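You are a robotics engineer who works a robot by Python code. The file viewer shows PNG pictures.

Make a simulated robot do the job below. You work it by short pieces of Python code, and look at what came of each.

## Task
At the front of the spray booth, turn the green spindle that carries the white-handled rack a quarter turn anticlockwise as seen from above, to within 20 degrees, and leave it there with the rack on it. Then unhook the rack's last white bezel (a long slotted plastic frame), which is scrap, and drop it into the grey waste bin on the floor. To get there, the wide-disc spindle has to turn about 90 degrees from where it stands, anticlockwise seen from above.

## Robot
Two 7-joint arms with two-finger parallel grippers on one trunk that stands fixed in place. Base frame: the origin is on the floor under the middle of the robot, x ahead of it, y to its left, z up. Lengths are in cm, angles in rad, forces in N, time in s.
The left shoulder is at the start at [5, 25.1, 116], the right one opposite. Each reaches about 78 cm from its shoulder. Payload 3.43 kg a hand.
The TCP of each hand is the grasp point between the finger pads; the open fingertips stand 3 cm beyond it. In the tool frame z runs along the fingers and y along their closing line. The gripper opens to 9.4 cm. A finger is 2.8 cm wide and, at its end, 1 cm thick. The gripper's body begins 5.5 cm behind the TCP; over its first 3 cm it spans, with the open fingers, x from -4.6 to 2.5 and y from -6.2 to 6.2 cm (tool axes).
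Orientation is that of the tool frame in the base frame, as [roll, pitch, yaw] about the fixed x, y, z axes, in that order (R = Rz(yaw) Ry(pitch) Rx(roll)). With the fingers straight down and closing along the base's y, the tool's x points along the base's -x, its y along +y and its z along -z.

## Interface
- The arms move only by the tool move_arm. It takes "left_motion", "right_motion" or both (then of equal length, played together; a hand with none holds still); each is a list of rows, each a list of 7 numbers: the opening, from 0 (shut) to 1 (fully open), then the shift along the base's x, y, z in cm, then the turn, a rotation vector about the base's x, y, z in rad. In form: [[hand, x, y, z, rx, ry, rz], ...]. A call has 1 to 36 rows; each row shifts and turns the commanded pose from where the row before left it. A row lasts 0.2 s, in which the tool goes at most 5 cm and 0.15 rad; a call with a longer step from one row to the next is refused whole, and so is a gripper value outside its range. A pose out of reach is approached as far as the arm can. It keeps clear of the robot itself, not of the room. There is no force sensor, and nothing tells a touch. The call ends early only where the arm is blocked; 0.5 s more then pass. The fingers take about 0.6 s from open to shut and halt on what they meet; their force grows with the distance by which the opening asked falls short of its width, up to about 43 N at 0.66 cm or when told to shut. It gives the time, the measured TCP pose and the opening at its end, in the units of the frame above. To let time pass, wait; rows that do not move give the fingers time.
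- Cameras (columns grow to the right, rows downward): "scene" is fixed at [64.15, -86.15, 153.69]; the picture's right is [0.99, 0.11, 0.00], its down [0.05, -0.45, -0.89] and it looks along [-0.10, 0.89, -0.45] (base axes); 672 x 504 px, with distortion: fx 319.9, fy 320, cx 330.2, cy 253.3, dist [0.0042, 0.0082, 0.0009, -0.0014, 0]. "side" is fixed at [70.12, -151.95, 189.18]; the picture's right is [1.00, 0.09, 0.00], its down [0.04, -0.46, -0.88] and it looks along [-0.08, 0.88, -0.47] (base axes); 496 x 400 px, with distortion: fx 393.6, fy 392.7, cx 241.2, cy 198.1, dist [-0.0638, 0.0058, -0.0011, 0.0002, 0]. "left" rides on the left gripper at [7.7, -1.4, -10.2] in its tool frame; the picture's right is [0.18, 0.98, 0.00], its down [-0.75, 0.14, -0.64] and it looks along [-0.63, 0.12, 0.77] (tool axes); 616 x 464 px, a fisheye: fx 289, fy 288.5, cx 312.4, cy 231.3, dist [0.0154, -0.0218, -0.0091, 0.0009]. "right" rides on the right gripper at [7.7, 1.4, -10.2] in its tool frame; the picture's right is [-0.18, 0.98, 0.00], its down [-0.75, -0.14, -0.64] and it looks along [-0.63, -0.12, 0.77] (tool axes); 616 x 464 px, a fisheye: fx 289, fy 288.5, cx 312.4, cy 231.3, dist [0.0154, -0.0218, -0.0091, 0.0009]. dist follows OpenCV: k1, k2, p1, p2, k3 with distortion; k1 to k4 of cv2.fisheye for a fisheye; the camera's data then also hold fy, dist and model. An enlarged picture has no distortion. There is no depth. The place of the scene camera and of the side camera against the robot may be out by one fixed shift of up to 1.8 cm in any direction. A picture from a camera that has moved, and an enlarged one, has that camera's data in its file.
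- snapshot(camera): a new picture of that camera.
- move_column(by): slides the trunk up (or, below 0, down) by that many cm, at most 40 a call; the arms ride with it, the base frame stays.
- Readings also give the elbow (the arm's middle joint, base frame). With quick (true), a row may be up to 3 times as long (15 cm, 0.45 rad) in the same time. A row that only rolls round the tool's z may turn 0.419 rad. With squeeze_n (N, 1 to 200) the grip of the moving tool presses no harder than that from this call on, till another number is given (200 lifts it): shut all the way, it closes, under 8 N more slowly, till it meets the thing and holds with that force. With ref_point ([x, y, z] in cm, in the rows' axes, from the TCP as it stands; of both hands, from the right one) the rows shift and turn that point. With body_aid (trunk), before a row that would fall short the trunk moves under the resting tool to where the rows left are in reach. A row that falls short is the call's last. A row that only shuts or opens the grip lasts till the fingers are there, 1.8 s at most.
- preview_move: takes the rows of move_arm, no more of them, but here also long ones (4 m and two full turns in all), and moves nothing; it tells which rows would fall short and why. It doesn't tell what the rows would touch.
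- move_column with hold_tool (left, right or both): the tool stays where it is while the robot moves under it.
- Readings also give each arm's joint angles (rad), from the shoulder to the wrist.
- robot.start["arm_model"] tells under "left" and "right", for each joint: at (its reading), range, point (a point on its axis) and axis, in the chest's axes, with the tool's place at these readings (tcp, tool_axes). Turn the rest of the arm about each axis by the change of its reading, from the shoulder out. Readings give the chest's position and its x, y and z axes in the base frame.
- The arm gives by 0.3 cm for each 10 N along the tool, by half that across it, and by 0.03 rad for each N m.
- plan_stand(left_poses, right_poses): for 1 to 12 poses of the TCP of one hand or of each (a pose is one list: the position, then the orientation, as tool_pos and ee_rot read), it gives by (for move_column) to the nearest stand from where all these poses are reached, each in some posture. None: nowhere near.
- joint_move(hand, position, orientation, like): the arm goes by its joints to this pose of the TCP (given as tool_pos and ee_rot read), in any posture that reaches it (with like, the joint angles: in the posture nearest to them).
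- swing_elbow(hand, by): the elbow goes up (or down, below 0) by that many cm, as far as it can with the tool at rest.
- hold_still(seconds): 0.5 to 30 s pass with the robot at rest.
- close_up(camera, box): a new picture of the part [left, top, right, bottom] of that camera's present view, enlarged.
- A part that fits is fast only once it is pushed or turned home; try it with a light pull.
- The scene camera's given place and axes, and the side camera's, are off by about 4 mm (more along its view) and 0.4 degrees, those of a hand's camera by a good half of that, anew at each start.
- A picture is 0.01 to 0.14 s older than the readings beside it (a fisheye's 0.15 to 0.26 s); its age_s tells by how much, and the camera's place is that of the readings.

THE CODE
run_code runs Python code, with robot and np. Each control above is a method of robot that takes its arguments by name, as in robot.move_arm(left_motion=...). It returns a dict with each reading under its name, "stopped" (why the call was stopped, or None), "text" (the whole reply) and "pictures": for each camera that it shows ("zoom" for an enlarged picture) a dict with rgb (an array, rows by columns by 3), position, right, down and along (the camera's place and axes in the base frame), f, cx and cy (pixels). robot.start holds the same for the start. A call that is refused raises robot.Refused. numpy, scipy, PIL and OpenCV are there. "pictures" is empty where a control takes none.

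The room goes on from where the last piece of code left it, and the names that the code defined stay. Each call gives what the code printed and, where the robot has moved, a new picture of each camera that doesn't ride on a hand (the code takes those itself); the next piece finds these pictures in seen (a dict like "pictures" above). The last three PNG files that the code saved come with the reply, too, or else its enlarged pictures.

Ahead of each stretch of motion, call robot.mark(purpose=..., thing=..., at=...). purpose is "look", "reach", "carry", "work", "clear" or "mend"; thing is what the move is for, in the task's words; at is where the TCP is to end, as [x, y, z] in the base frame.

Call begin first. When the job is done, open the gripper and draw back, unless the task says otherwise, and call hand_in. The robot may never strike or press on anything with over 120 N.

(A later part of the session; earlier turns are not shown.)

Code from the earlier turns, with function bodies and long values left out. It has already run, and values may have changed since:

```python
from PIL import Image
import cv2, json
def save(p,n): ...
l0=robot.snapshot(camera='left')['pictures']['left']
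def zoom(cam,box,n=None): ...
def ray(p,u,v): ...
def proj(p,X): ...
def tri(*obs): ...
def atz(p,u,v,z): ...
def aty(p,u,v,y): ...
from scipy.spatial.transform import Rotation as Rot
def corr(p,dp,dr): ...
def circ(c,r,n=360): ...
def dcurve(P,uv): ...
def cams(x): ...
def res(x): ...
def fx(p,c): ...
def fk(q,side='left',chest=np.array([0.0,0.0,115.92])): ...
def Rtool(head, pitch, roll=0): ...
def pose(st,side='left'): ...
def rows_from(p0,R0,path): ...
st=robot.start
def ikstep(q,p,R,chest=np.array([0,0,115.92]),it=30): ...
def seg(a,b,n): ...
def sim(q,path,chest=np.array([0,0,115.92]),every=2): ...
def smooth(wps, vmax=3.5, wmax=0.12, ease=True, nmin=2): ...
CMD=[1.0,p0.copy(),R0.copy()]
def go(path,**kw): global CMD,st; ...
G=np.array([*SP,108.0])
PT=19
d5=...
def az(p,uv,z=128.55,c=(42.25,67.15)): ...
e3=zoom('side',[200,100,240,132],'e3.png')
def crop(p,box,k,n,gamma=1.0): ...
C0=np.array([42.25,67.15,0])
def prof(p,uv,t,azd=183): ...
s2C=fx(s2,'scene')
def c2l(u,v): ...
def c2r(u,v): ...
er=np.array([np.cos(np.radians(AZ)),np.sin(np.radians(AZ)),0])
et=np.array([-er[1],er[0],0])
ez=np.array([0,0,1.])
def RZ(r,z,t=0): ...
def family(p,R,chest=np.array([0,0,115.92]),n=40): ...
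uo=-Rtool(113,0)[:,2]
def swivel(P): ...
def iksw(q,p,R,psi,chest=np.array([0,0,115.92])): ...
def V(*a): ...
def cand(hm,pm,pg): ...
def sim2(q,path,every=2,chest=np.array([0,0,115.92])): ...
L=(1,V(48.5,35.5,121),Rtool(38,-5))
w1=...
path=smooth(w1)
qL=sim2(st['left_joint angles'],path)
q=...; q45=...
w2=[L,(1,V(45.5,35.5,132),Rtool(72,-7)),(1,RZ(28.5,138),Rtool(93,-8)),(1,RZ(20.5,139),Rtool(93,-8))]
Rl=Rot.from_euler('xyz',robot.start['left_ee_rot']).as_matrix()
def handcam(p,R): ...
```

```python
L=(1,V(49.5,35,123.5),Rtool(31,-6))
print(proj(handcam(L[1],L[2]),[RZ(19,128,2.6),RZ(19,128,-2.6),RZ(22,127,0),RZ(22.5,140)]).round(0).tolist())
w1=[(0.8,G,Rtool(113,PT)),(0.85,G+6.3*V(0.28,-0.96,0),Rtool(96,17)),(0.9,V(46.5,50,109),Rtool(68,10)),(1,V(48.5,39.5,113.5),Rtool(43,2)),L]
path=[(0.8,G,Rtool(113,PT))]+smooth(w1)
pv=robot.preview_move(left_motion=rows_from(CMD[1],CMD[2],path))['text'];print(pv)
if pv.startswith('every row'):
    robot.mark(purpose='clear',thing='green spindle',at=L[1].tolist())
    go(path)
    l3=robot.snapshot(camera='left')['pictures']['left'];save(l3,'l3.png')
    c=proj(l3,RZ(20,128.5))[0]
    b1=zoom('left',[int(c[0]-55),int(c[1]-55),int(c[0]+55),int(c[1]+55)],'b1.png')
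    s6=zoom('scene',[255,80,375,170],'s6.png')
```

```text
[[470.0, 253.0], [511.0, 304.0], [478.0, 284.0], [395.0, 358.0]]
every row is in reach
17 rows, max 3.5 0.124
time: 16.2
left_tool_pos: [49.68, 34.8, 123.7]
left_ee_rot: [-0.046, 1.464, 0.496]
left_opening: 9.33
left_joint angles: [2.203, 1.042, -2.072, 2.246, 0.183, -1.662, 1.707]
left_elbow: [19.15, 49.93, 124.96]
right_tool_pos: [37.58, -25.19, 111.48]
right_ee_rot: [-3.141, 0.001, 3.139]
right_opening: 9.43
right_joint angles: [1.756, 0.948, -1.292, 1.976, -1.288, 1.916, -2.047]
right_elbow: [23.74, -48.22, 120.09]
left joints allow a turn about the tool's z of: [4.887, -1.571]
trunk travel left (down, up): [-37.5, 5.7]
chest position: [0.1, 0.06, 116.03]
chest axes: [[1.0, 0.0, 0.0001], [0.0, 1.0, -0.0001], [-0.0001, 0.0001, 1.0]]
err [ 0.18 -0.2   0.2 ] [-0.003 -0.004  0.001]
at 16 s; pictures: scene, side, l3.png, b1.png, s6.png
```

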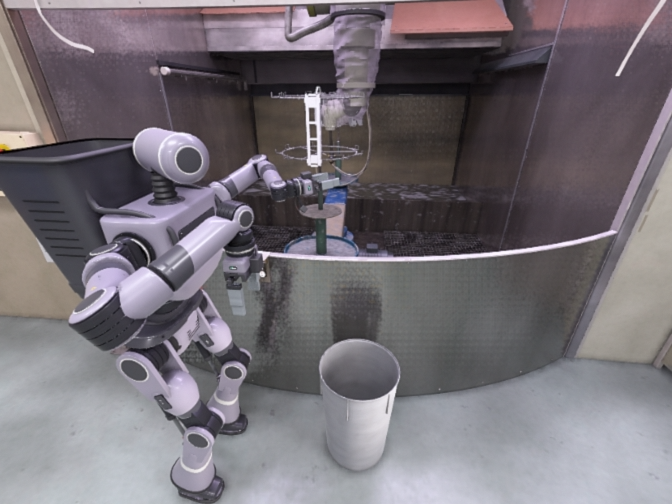

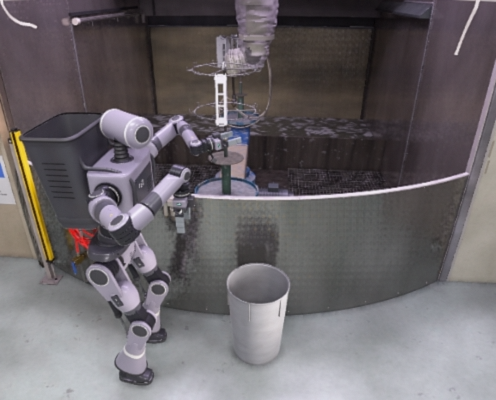

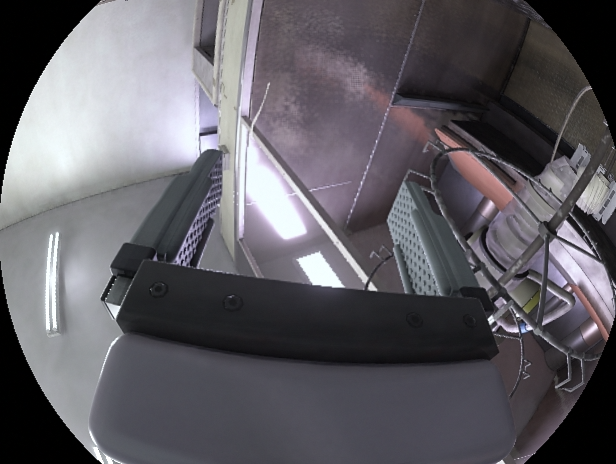

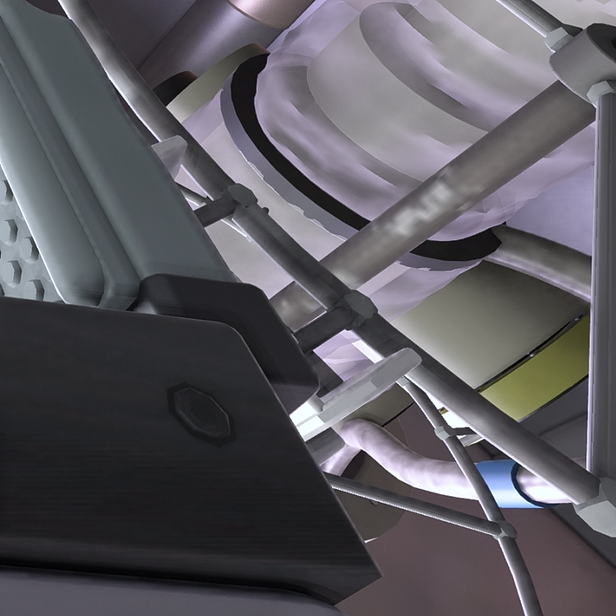

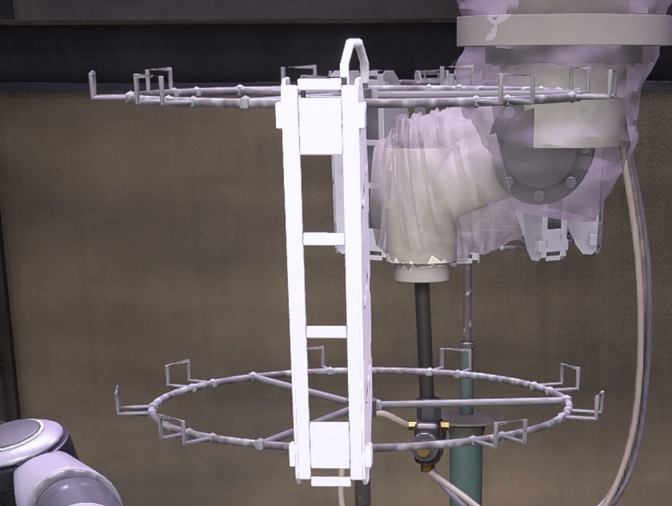

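```python
def overlay(p,lines,n,k=1):
    im=cv2.resize(p['rgb'],None,fx=k,fy=k,interpolation=cv2.INTER_CUBIC).copy()
    for col,pts in lines:
        pts=np.array(pts);P=np.concatenate([np.linspace(a,b,10) for a,b in zip(pts[:-1],pts[1:])])
        uv=(proj(p,P)+.5)*k-.5
        cv2.polylines(im,[np.round(uv*16).astype(np.int32)],False,col,1,cv2.LINE_AA,4)
    Image.fromarray(im).save(n)
wall=[(22.73,152.95),(22.07,153.4),(20.4,153.43),(19.3,152.3),(17.1,147.8),(16.58,132.2),(18.45,128.2),(19.65,126.7),(21.2,126.65),(22.03,127.25),(22.73,152.95)]
def model(dt=0,dr=0,dz=0):
    Q=lambda r,z,t:RZ(r+dr,z+dz,t+dt)
    Ls=[((255,0,0),[Q(r,z,t) for r,z in wall]) for t in (-2.6,2.6)]
    Ls+=[((0,255,0),[Q(17.5,128.5,t),Q(20.3,128.5,t),Q(20.3,130.3,t)]) for t in (-1.5,1.5)]
    Ls+=[((0,255,0),[Q(17.7,151.75,t),Q(20.5,151.75,t),Q(20.5,153.6,t)]) for t in (-1.5,1.5)]
    Ls+=[((0,200,255),[Q(r,127.9,-2.3),Q(r,127.9,2.3)]) for r in (18.6,19.1)]
    return Ls
overlay(fx(b1,'left'),model(),'o1.png',2)
```

```text
at 16 s; pictures: o1.png
```

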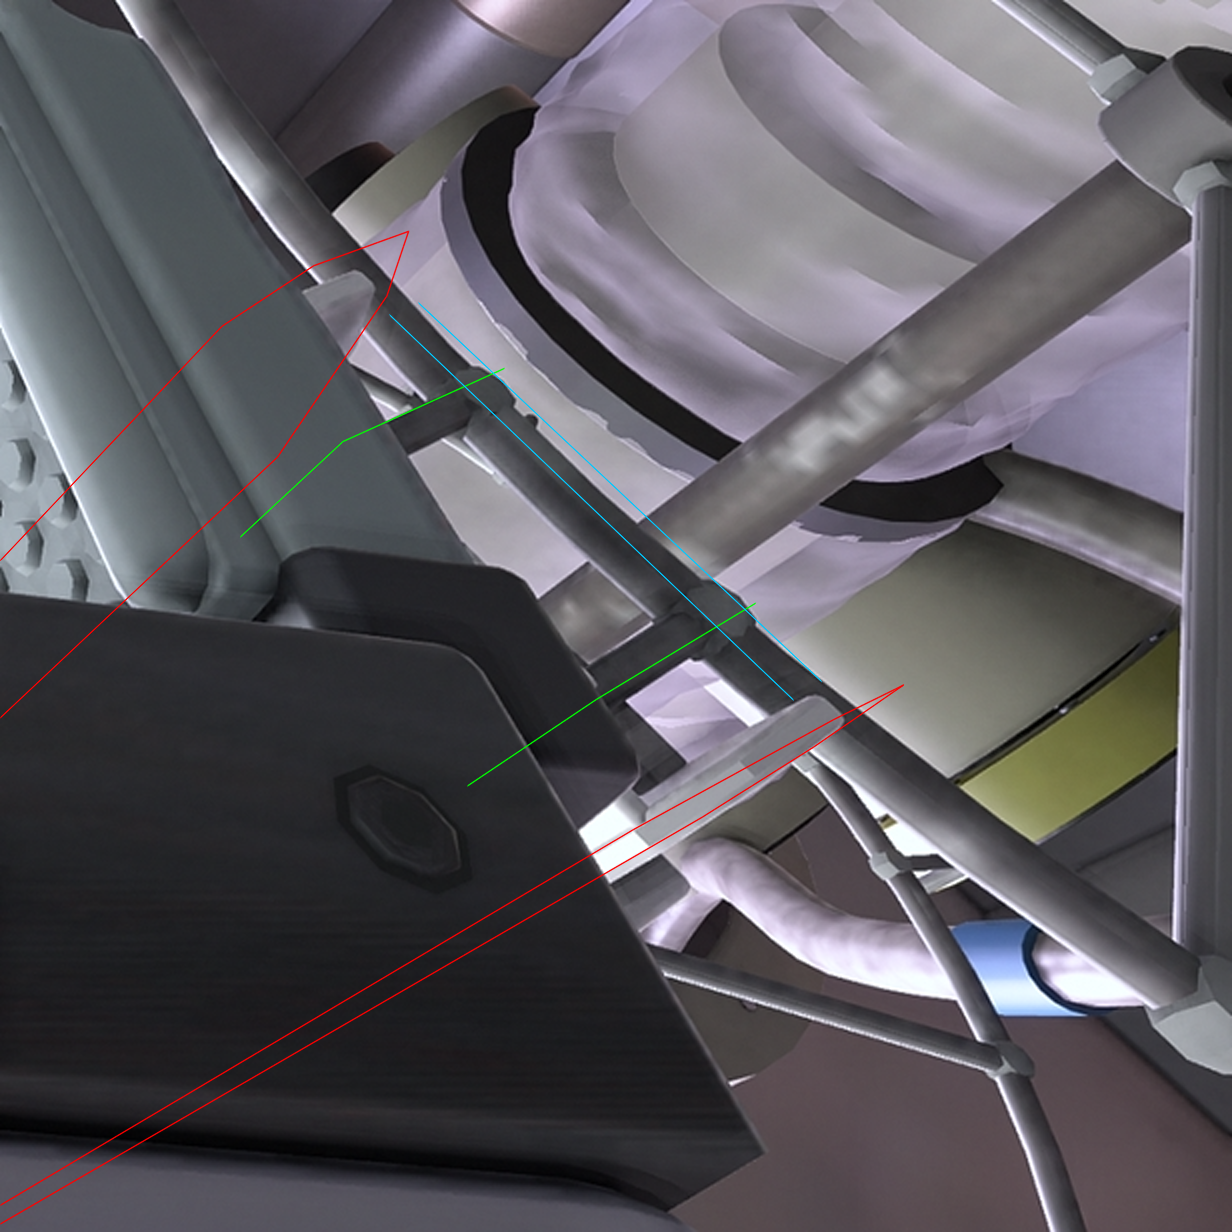

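```python
robot.mark(purpose='reach',thing='white bezel',at=RZ(20.5,139).tolist())
st=robot.swing_elbow(hand='left',by=-22);print(st['text'])
p,R=pose(st);print((p-CMD[1]).round(2))
P2=(0.95,V(45.8,35.5,128),Rtool(68,-5))
print(proj(handcam(P2[1],P2[2]),[RZ(19,128,2.6),RZ(19,128,-2.6),RZ(22,127,0),RZ(22.5,140)]).round(0).tolist())
pa=smooth([tuple(CMD),P2]);pb=smooth([P2,(0.95,RZ(29,137),Rtool(91,-8)),(0.9,RZ(20.5,139),Rtool(93,-8))])
print(robot.preview_move(left_motion=rows_from(CMD[1],CMD[2],pa+pb))['text'])
sim2(st['left_joint angles'],pa+pb)
```

```text
time: 18.7
left_tool_pos: [49.68, 34.76, 123.69]
left_ee_rot: [-0.036, 1.466, 0.507]
left_opening: 9.33
left_joint angles: [0.892, 0.773, -0.525, 2.246, -0.269, -1.625, 0.873]
left_elbow: [22.95, 45.21, 103.33]
right_tool_pos: [37.59, -25.19, 111.5]
right_ee_rot: [-3.141, 0.001, 3.139]
right_opening: 9.43
right_joint angles: [1.759, 0.946, -1.29, 1.972, -1.286, 1.92, -2.047]
right_elbow: [23.71, -47.92, 120.21]
trunk travel left (down, up): [-37.5, 5.7]
chest position: [0.07, 0.05, 116.08]
chest axes: [[1.0, 0.0, 0.0001], [0.0, 1.0, 0.0], [-0.0001, 0.0, 1.0]]
[ 0.18 -0.24  0.19]
[[373.0, 128.0], [432.0, 154.0], [400.0, 142.0], [348.0, 264.0]]
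every row is in reach
1 [ 49.  35. 124.] q [ 0.96  0.72 -0.58  2.22 -0.36 -1.75  0.83] el [ 25.  44. 104.] wr [ 34.  24. 122.] psi -38.0 0.0
3 [ 48.  35. 126.] q [ 1.08  0.64 -0.67  2.14 -0.54 -1.95  0.76] el [ 28.  42. 106.] wr [ 35.  21. 124.] psi -37.0 0.0
5 [ 46.  35. 127.] q [ 1.1   0.47 -0.62  2.03 -0.83 -2.01  0.57] el [ 30.  38. 105.] wr [ 37.  19. 125.] psi -44.0 0.002
7 [ 46.  36. 128.] q [ 1.1   0.39 -0.58  1.96 -0.99 -2.01  0.49] el [ 31.  35. 105.] wr [ 39.  18. 126.] psi -49.0 0.0
9 [ 45.  36. 132.] q [ 1.21  0.32 -0.57  1.81 -1.16 -2.01  0.4 ] el [ 32.  34. 107.] wr [ 41.  17. 130.] psi -50.0 0.0
11 [ 44.  38. 136.] q [ 1.35  0.32 -0.58  1.62 -1.27 -2.    0.34] el [ 33.  34. 111.] wr [ 44.  19. 134.] psi -50.0 0.0
13 [ 43.  42. 139.] q [ 1.39  0.4  -0.51  1.58 -1.22 -1.93  0.35] el [ 33.  36. 113.] wr [ 44.  23. 136.] psi -52.0 0.0
15 [ 43.  47. 139.] q [ 1.37  0.48 -0.45  1.56 -1.16 -1.86  0.38] el [ 32.  38. 112.] wr [ 44.  28. 136.] psi -55.0 0.0
at 19 s; pictures: scene, side
```

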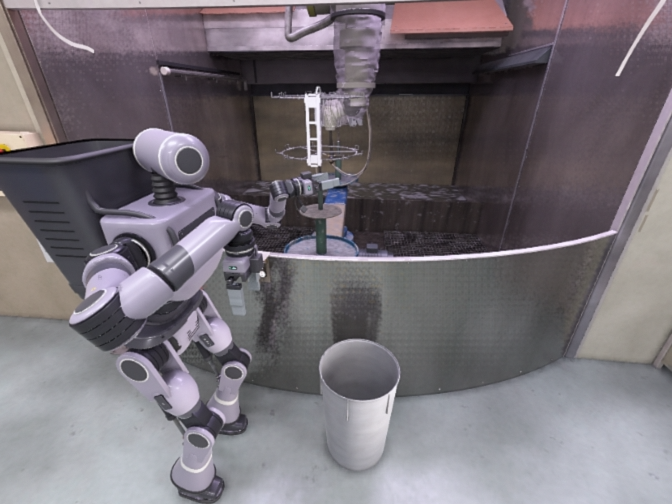

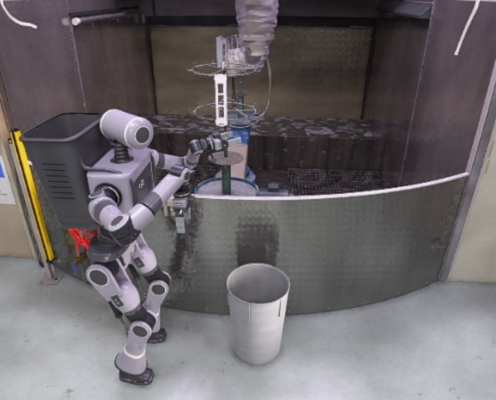

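```python
P2=(0.95,V(46,35.7,126.6),Rtool(66,-6))
print(proj(handcam(P2[1],P2[2]),[RZ(19,128,2.6),RZ(19,128,-2.6),RZ(22,127,0),RZ(22.5,140)]).round(0).tolist())
pa=smooth([tuple(CMD),P2])
pv=robot.preview_move(left_motion=rows_from(CMD[1],CMD[2],pa))['text'];print(pv)
if pv.startswith('every row'):
    robot.mark(purpose='reach',thing='white bezel',at=RZ(20.5,139).tolist())
    go(pa)
    l4=robot.snapshot(camera='left')['pictures']['left'];save(l4,'l4.png')
    c=proj(l4,RZ(20,128.5))[0]
    b2=zoom('left',[int(c[0]-60),int(c[1]-60),int(c[0]+60),int(c[1]+60)],'b2.png')
    overlay(fx(l4,'left'),model(),'o2.png',2)
```

```text
[[375.0, 144.0], [433.0, 172.0], [400.0, 161.0], [348.0, 275.0]]
every row is in reach
8 rows, max 0.76 0.099
time: 20.6
left_tool_pos: [45.95, 35.6, 126.69]
left_ee_rot: [-0.03, 1.468, 1.127]
left_opening: 9.03
left_joint angles: [1.061, 0.424, -0.599, 1.995, -0.955, -1.997, 0.538]
left_elbow: [29.77, 36.48, 103.87]
right_tool_pos: [37.6, -25.22, 111.48]
right_ee_rot: [-3.141, 0.001, 3.139]
right_opening: 9.43
right_joint angles: [1.761, 0.944, -1.288, 1.97, -1.283, 1.923, -2.047]
right_elbow: [23.39, -48.1, 120.03]
left joints allow a turn about the tool's z of: [3.491, -2.618]
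trunk travel left (down, up): [-37.5, 5.7]
chest position: [0.06, -0.02, 115.93]
chest axes: [[1.0, 0.0, -0.0001], [0.0, 1.0, 0.0002], [0.0001, -0.0002, 1.0]]
err [-0.05 -0.1   0.09] [-0.003 -0.002  0.005]
at 21 s; pictures: scene, side, l4.png, b2.png, o2.png
```

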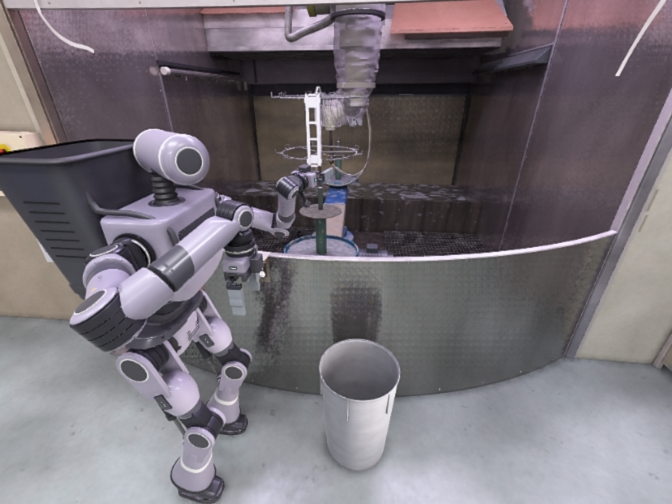

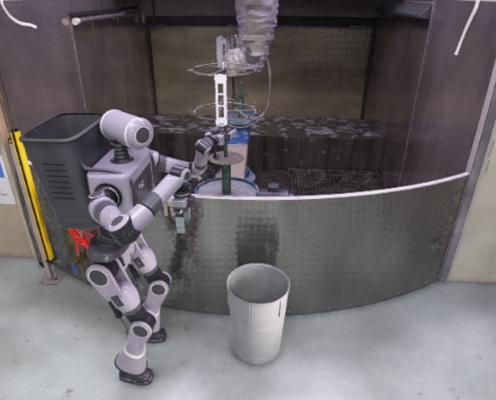

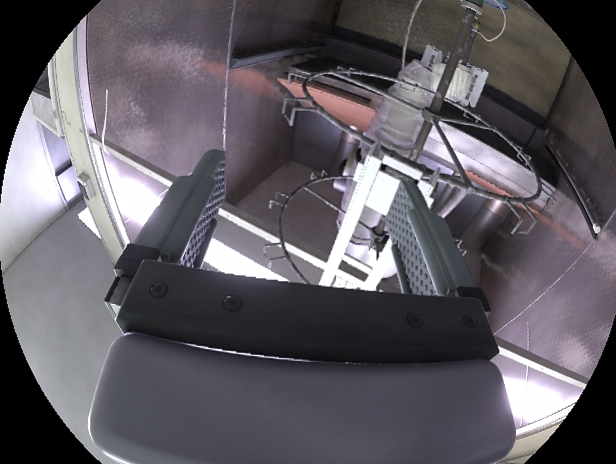

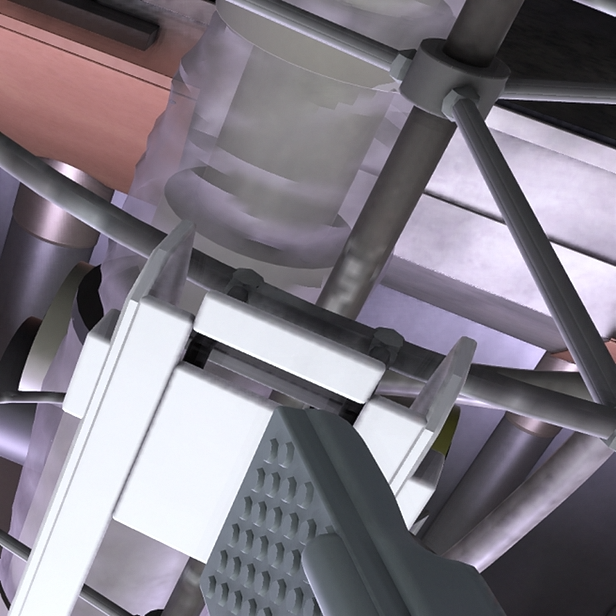

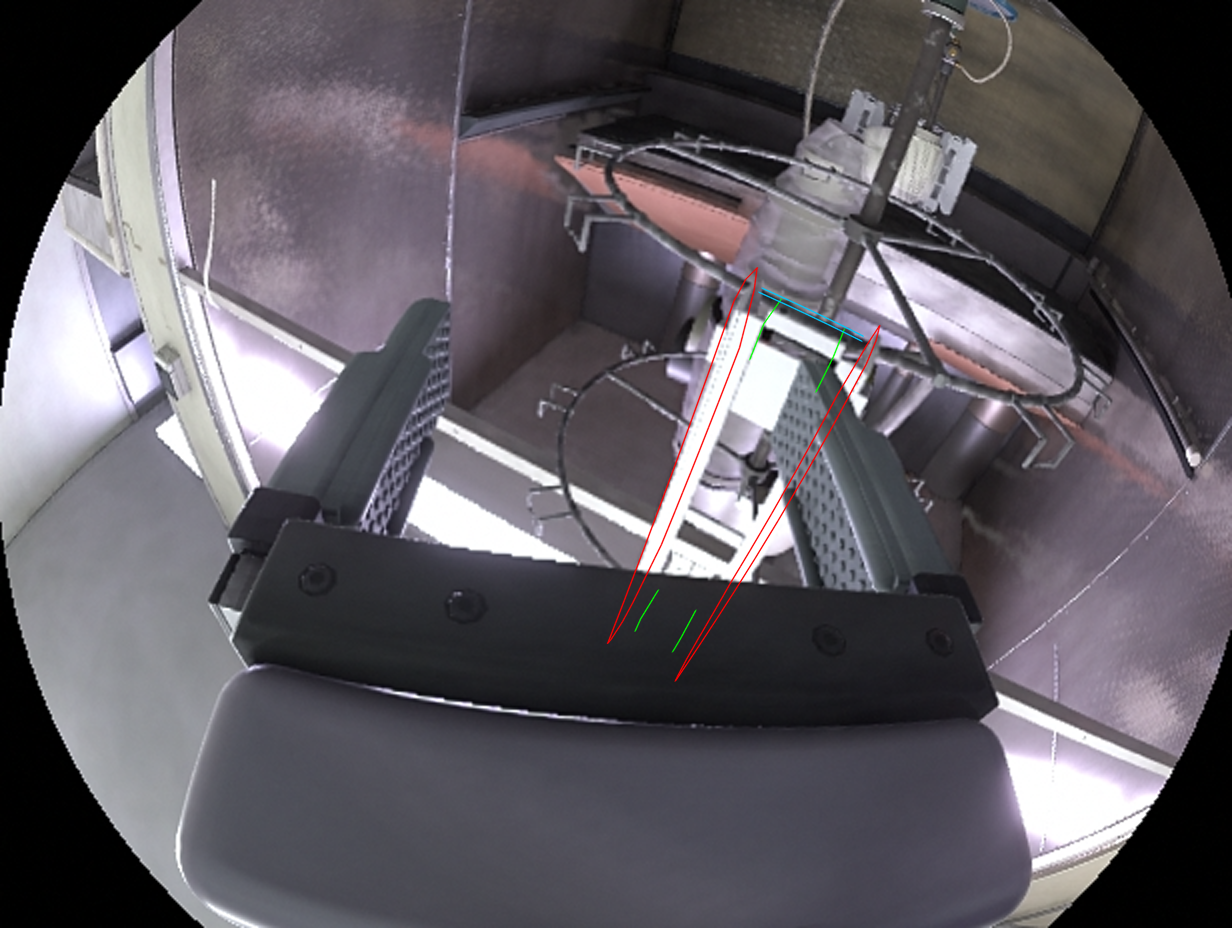

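```python
c=proj(l4,RZ(20,129.2))[0]
b3=zoom('left',[int(c[0]-38),int(c[1]-38),int(c[0]+38),int(c[1]+38)])
Image.fromarray(cv2.resize((255*(b3['rgb']/255.)**0.6).astype(np.uint8),None,fx=1.7,fy=1.7,interpolation=cv2.INTER_CUBIC)).save('b3.png')
b1C=fx(b1,'left');b2C=fx(b2,'left')
def rzt(X):X=np.array(X)-C0;return np.round([X@er,X[2],X@et],2)
for n,o in (('weld +',((b1C,240,197),(b2C,246,283))),('weld -',((b1C,357,304),(b2C,388,342))),('wall corner +',((b1C,180,137),(b2C,188,221))),('wall corner -',((b1C,412,351),(b2C,468,338))),('hub',((b1C,590,58),(b2C,455,78)))):
    X,e=tri(*o);print(n,rzt(X),e,X)
for n,o in (('bar corner',((b2C,194,328),(fx(e3,'side'),233,309))),('plate corner',((b2C,114,517),(fx(e3,'side'),231,219))),('plate corner low',((b2C,178,368),(fx(e3,'side'),233,293))),('weld',((b2C,246,283),(b1C,240,197)))):
    X,e=tri(*o);print(n,rzt(X),e)
def alongray(p,uv,rs):
    o,d=ray(p,*uv);return [rzt(o+d*((r-(o-C0)@er)/(d@er))).tolist() for r in rs]
print('grey bar near edge',alongray(b2C,(270,387),(20,19.5,19,18.5)))
print('grey bar far edge',alongray(b2C,(272,374),(20,19.5,19,18.5)))
print('dark block',alongray(b1C,(330,366),(20,19.5,19,18.5)))
Image.fromarray(crop(b1,(260,280,440,460),5,None,0.6)).save('c3.png')
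```

```text
weld + [ 18.95 128.     1.11] [0.12, 0.12] [ 44.35  48.28 128.  ]
weld - [ 18.92 127.97  -1.55] [0.17, 0.17] [ 41.69  48.17 127.97]
wall corner + [ 21.37 126.3    2.12] [0.09, 0.09] [ 45.49  45.92 126.3 ]
wall corner - [ 21.1  126.41  -2.51] [0.13, 0.13] [ 40.85  45.95 126.41]
hub [  9.53 126.    -0.16] [0.5, 0.5] [ 42.59  57.62 126.  ]
bar corner [ 23.37 127.23  -0.15] [1.26, 1.26]
plate corner [ 2.3190e+01  1.3115e+02 -1.3000e-01] [1.25, 1.25]
plate corner low [ 23.35 127.95  -0.15] [1.24, 1.24]
weld [ 18.95 128.     1.11] [0.12, 0.12]
grey bar near edge [[20.0, 129.16, -0.24], [19.5, 129.44, -0.23], [19.0, 129.71, -0.21], [18.5, 129.99, -0.2]]
grey bar far edge [[20.0, 128.92, -0.17], [19.5, 129.18, -0.15], [19.0, 129.45, -0.14], [18.5, 129.72, -0.12]]
dark block [[20.0, 128.48, -1.98], [19.5, 128.86, -1.98], [19.0, 129.23, -1.98], [18.5, 129.6, -1.98]]
at 21 s; pictures: b3.png, c3.png
```

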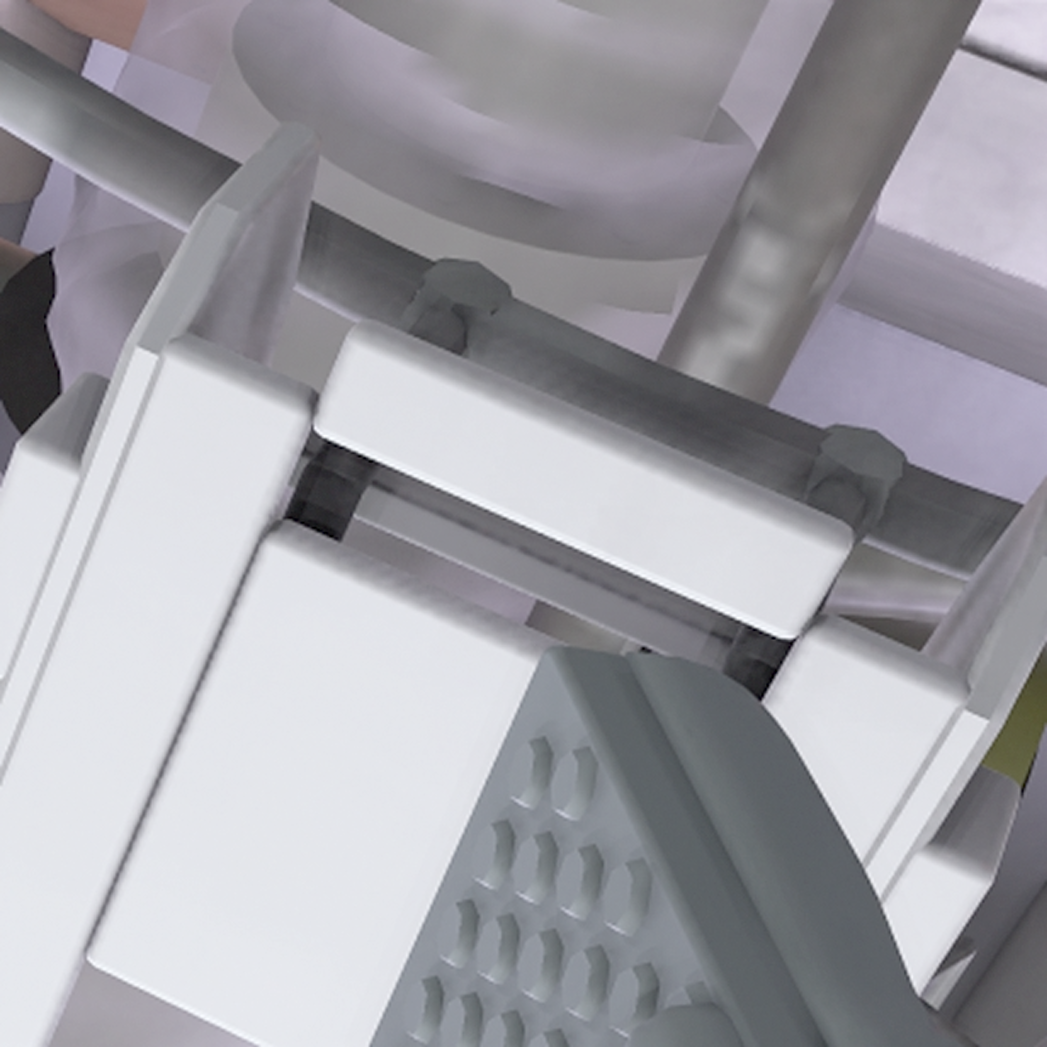

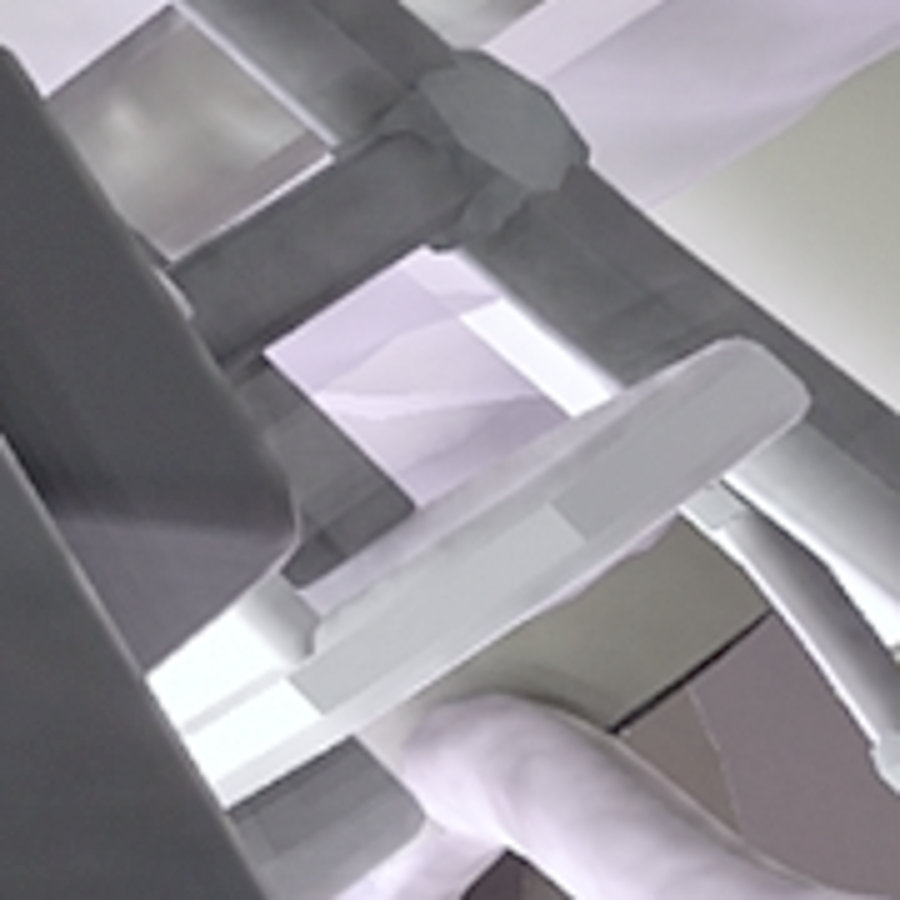

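```python
e3n=zoom('side',[200,100,240,132],'e3n.png')
e3C=fx(e3,'side')
for n,o in (('bar corner +',((b2C,194,328),(e3C,300,309))),('bar corner -',((b2C,364,402),(e3C,233,308))),('plate corner top +',((b2C,114,517),(e3C,298,219))),('plate corner low +',((b2C,178,368),(e3C,299,293))),('spoke weld',((b2C,614,428),(e3C,140,240))),('hub',((fx(l4,'left'),431,116),(fx(d5,'side'),261,301)))):
    X,e=tri(*o);print(n,rzt(X),e,X)
b4=zoom('left',[300,180,420,300],'b4.png')
overlay(fx(b4,'left'),model(),'o3.png',1.5)
```

```text
bar corner + [ 22.56 127.33   1.28] [0.13, 0.13] [ 44.71  44.69 127.33]
bar corner - [ 22.59 127.33  -1.56] [0.12, 0.12] [ 41.87  44.51 127.33]
plate corner top + [ 22.65 131.26   1.28] [0.14, 0.14] [ 44.71  44.6  131.26]
plate corner low + [ 22.62 128.04   1.26] [0.13, 0.13] [ 44.69  44.63 128.04]
spoke weld [ 17.25 128.66  -5.97] [0.05, 0.05] [ 37.19  49.61 128.66]
hub [ -0.15 129.1   -0.23] [0.19, 0.19] [ 42.01  67.29 129.1 ]
at 21 s; pictures: e3n.png, b4.png, o3.png
```

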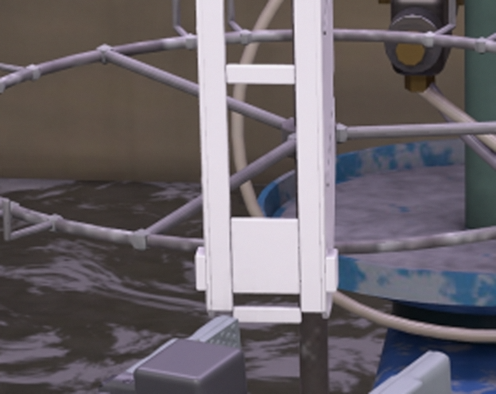

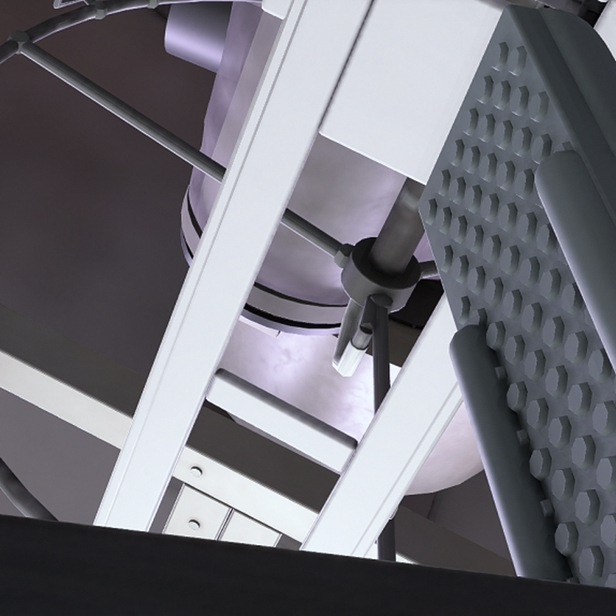

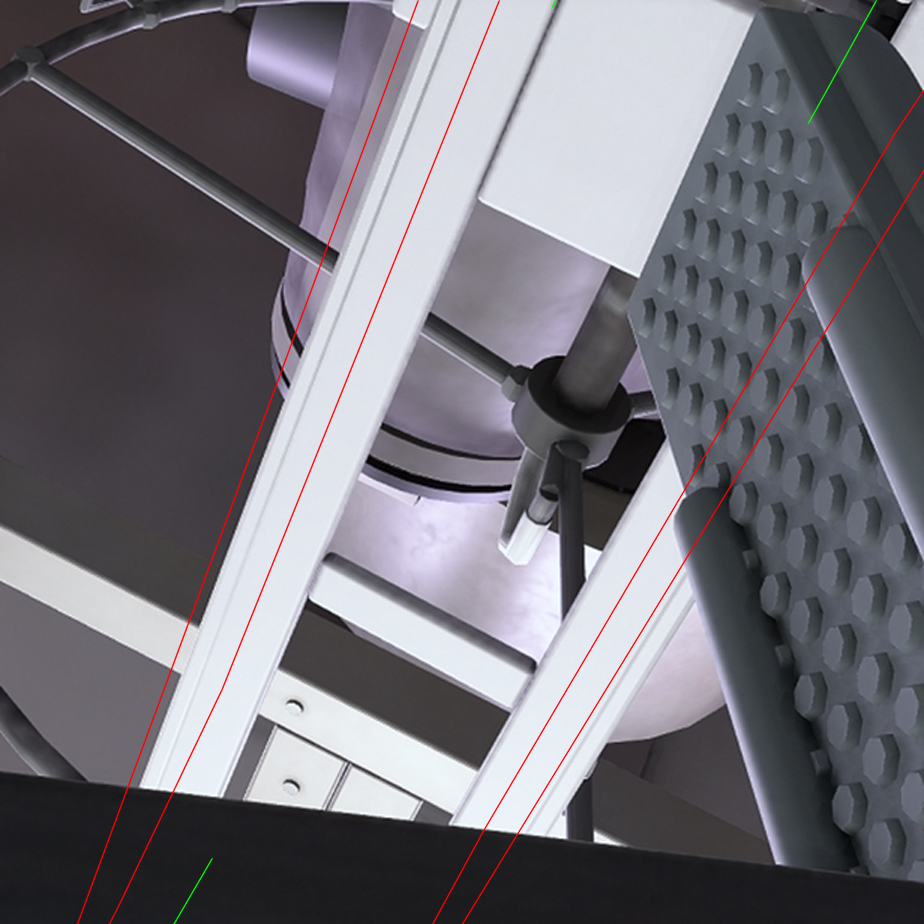

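```python
print([prof(s2C,uv,2.6) for uv in ((80,188),(115,157),(90,277),(123,246),(100,360),(133,330))])
GB=RZ(20.9,143.2,-0.2);RB=Rtool(93,-8)
pb=smooth([tuple(CMD),(0.95,RZ(29.5,138.5,0.3),Rtool(89,-8)),(0.92,RZ(26,142.3,-0.2),RB),(0.88,GB,RB)],vmax=3.2)
for g,p,R in pb:print(rzt(p),np.degrees(np.arctan2(R[1,2],R[0,2])).round(0))
un=[(0,GB+2.5*ez+0.3*er,RB),(0,GB+2.7*ez+7*er,RB)]
pv=robot.preview_move(left_motion=rows_from(CMD[1],CMD[2],pb+un))['text'];print(pv)
sim2(st['left_joint angles'],pb+un)
if pv.startswith('every row'):
    robot.mark(purpose='reach',thing='white bezel',at=GB.tolist())
    go(pb)
    l5=robot.snapshot(camera='left')['pictures']['left'];save(l5,'l5.png')
    s7=zoom('scene',[255,80,375,170],'s7.png')
    d7=zoom('side',[190,62,260,132],'d7.png')
```

```text
[(21.55, 145.53), (18.57, 147.77), (21.32, 138.94), (18.44, 141.28), (21.04, 132.55), (18.12, 134.9)]
[ 31.58 127.69   1.93] 69.0
[ 31.43 129.93   1.6 ] 74.0
[ 31.04 132.73   1.18] 79.0
[ 30.48 135.32   0.78] 84.0
[ 29.77 137.73   0.42] 88.0
[2.861e+01 1.401e+02 7.000e-02] 91.0
[ 26.49 142.08  -0.17] 93.0
[ 24.1  142.84  -0.25] 93.0
[ 21.98 143.16  -0.24] 93.0
[ 20.9 143.2  -0.2] 93.0
every row is in reach
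1 [ 45.  36. 130.] q [ 1.16  0.37 -0.59  1.88 -1.07 -2.01  0.45] el [ 31.  35. 106.] wr [ 40.  18. 128.] psi -48.0 0.0
3 [ 45.  37. 135.] q [ 1.32  0.33 -0.59  1.69 -1.19 -2.01  0.37] el [ 33.  34. 111.] wr [ 43.  18. 133.] psi -48.0 0.0
5 [ 44.  39. 140.] q [ 1.46  0.33 -0.59  1.53 -1.23 -1.98  0.33] el [ 34.  34. 115.] wr [ 44.  20. 137.] psi -49.0 0.0
7 [ 43.  43. 143.] q [ 1.52  0.4  -0.53  1.47 -1.18 -1.9   0.33] el [ 33.  36. 116.] wr [ 44.  24. 140.] psi -52.0 0.0
9 [ 43.  46. 143.] q [ 1.51  0.45 -0.49  1.46 -1.13 -1.84  0.35] el [ 32.  37. 116.] wr [ 44.  27. 141.] psi -54.0 0.0
11 [ 44.  39. 146.] q [ 1.63  0.29 -0.58  1.35 -1.21 -1.92  0.31] el [ 34.  33. 119.] wr [ 44.  20. 143.] psi -50.0 0.0
10 rows, max 2.91 0.102
time: 23.2
left_tool_pos: [43.18, 46.16, 143.34]
left_ee_rot: [-0.009, 1.433, 1.619]
left_opening: 8.79
left_joint angles: [1.429, 0.213, -0.173, 1.457, -1.429, -1.595, 0.279]
left_elbow: [34.19, 31.07, 114.02]
right_tool_pos: [37.6, -25.2, 111.49]
right_ee_rot: [-3.141, 0.001, 3.139]
right_opening: 9.43
right_joint angles: [1.759, 0.946, -1.29, 1.972, -1.285, 1.92, -2.047]
right_elbow: [23.4, -48.32, 119.95]
left joints allow a turn about the tool's z of: [3.316, -2.618]
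trunk travel left (down, up): [-37.5, 5.7]
chest position: [-0.14, -0.01, 116.03]
chest axes: [[1.0, 0.0, 0.0], [0.0, 1.0, 0.0], [0.0, 0.0, 1.0]]
err [ 0.04 -0.11  0.14] [-0.002 -0.001  0.005]
at 23 s; pictures: scene, side, l5.png, s7.png, d7.png
```

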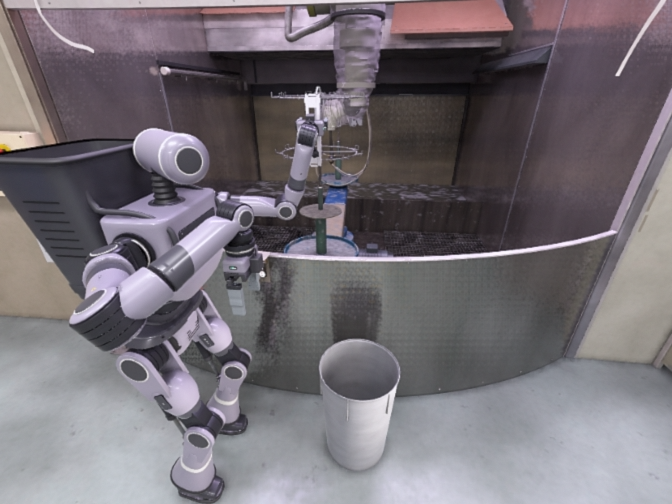

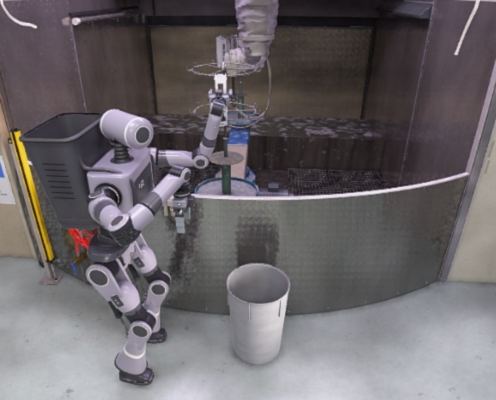

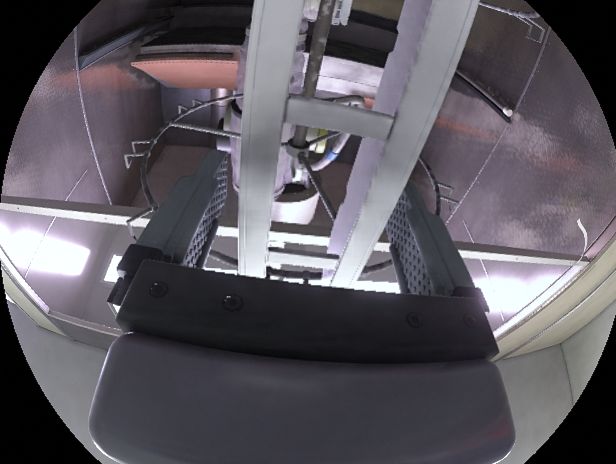

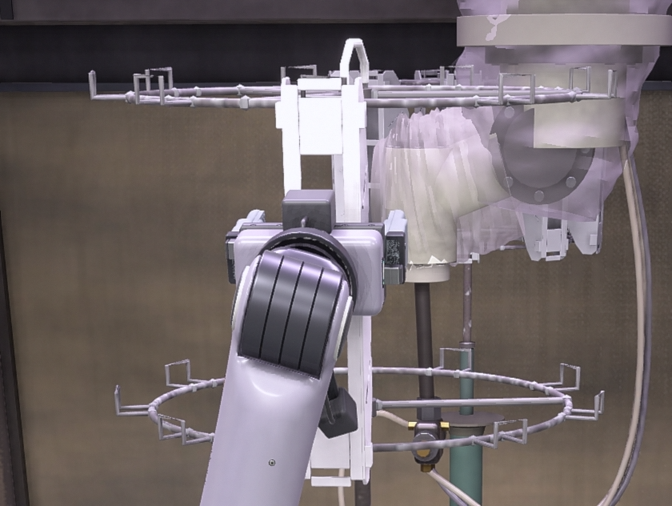

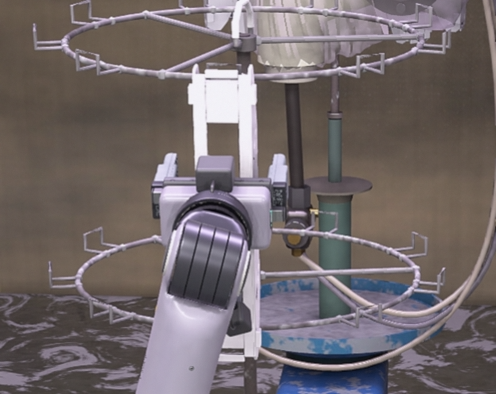

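```python
p,R=pose(st)
def toolray(pic,uv):
    o,d=ray(pic,*uv);return R.T@(o-p),R.T@d
def edges(pic,a,b,w):
    # two edge points at one height; solve for depth from known width
    o,d1=ray(pic,*a);_,d2=ray(pic,*b)
    k1=(d1@et)/(d1@er);k2=(d2@et)/(d2@er);dr=w/(k1-k2)
    return rzt(o+d1*dr/(d1@er)),rzt(o+d2*dr/(d2@er))
b5=zoom('left',[190,60,450,300],'b5.png')
print('TCP',rzt(p))
print('rung',edges(l5,(286,118),(391,138),2.85))
print('rung corr',edges(fx(l5,'left'),(286,118),(391,138),2.85))
ls=[((255,0,0),[RZ(22.7,130,t),RZ(22.7,150,t)]) for t in(-2.8,-1.62,1.22,2.4)]
w=st['left_opening']/2
ls+=[((0,255,0),[p+R@V(1.4,s*w,-2),p+R@V(1.4,s*w,3),p+R@V(-1.4,s*w,3),p+R@V(-1.4,s*w,-2)]) for s in(-1,1)]
overlay(b5,ls,'o4.png',2)
```

```text
TCP [ 21.01 143.34  -0.17]
rung (array([ 23.07, 137.68,   1.33]), array([ 23.07, 137.66,  -1.52]))
rung corr (array([ 23.03, 137.55,   1.38]), array([ 23.03, 137.53,  -1.47]))
at 23 s; pictures: b5.png, o4.png
```

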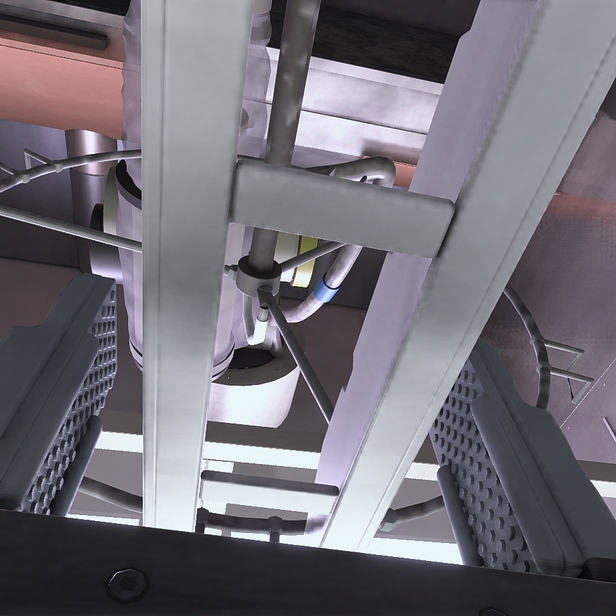

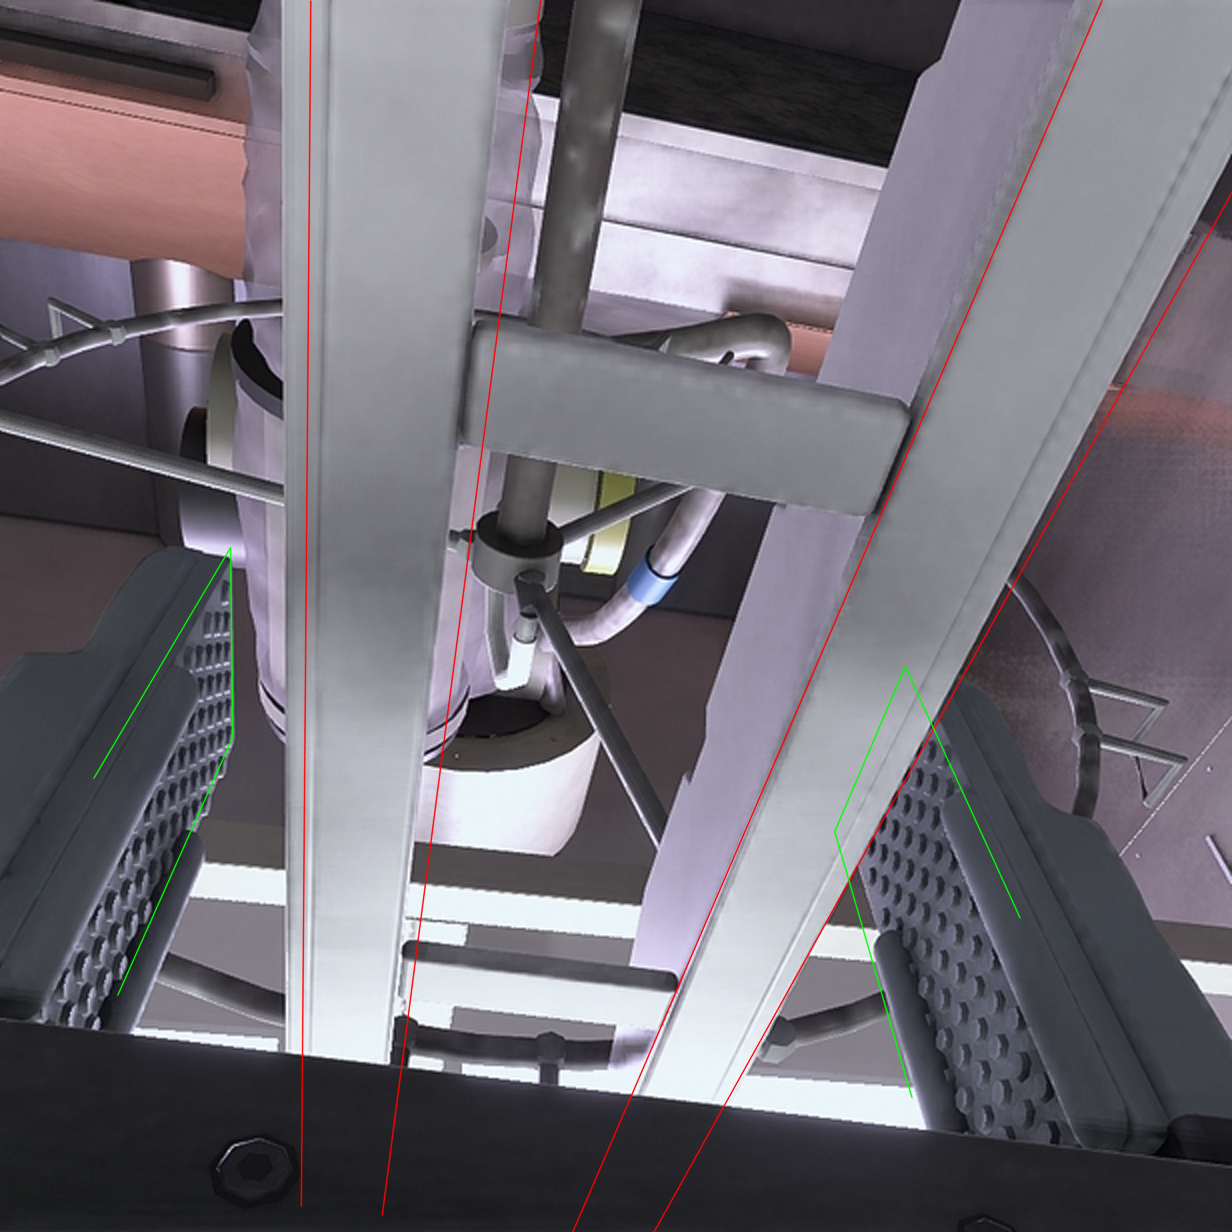

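```python
GB2=GB+0.1*et
robot.mark(purpose='reach',thing='white bezel',at=GB2.tolist())
go([(0.0,GB,RB)],squeeze_n=25)
s8=zoom('scene',[293,84,333,114],'s8.png')
if 4.6<st['left_opening']<5.8:
    UP=GB+2.45*ez+0.3*er
    robot.mark(purpose='work',thing='white bezel',at=UP.tolist())
    go([(0,GB+(UP-GB)*f,RB) for f in (0.15,0.45,0.8,1.0)])
    s9=zoom('scene',[293,80,333,110],'s9.png')
    d9=zoom('side',[195,58,250,132],'d9.png')
```

```text
1 rows, max 0.0 0.0
time: 24.8
left_tool_pos: [43.18, 46.11, 143.33]
left_ee_rot: [-0.016, 1.43, 1.609]
left_opening: 5.63
left_joint angles: [1.428, 0.213, -0.173, 1.459, -1.429, -1.593, 0.281]
left_elbow: [34.26, 31.03, 113.7]
right_tool_pos: [37.58, -25.22, 111.49]
right_ee_rot: [-3.141, 0.001, 3.139]
right_opening: 9.43
right_joint angles: [1.759, 0.946, -1.29, 1.972, -1.285, 1.92, -2.047]
right_elbow: [23.4, -48.32, 119.95]
left joints allow a turn about the tool's z of: [3.316, -2.618]
trunk travel left (down, up): [-37.5, 5.7]
chest position: [-0.15, -0.04, 116.04]
chest axes: [[1.0, 0.0, 0.0002], [0.0, 1.0, 0.0002], [-0.0002, -0.0002, 1.0]]
err [ 0.04 -0.16  0.13] [ 0.001 -0.002  0.002]
4 rows, max 0.86 0.0
time: 26.0
left_tool_pos: [43.22, 45.98, 145.79]
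left_ee_rot: [-0.01, 1.431, 1.614]
left_opening: 5.63
left_joint angles: [1.513, 0.195, -0.18, 1.375, -1.433, -1.585, 0.278]
left_elbow: [34.28, 30.78, 116.66]
right_tool_pos: [37.6, -25.19, 111.49]
right_ee_rot: [-3.141, 0.001, 3.139]
right_opening: 9.43
right_joint angles: [1.759, 0.946, -1.29, 1.972, -1.285, 1.92, -2.047]
right_elbow: [23.4, -48.32, 119.95]
left joints allow a turn about the tool's z of: [3.316, -2.618]
trunk travel left (down, up): [-37.5, 5.7]
chest position: [-0.13, -0.01, 116.03]
chest axes: [[1.0, 0.0, -0.0001], [0.0, 1.0, -0.0001], [0.0001, 0.0001, 1.0]]
err [0.06 0.01 0.14] [ 0.    -0.001  0.001]
at 26 s; pictures: scene, side, s8.png, s9.png, d9.png
```

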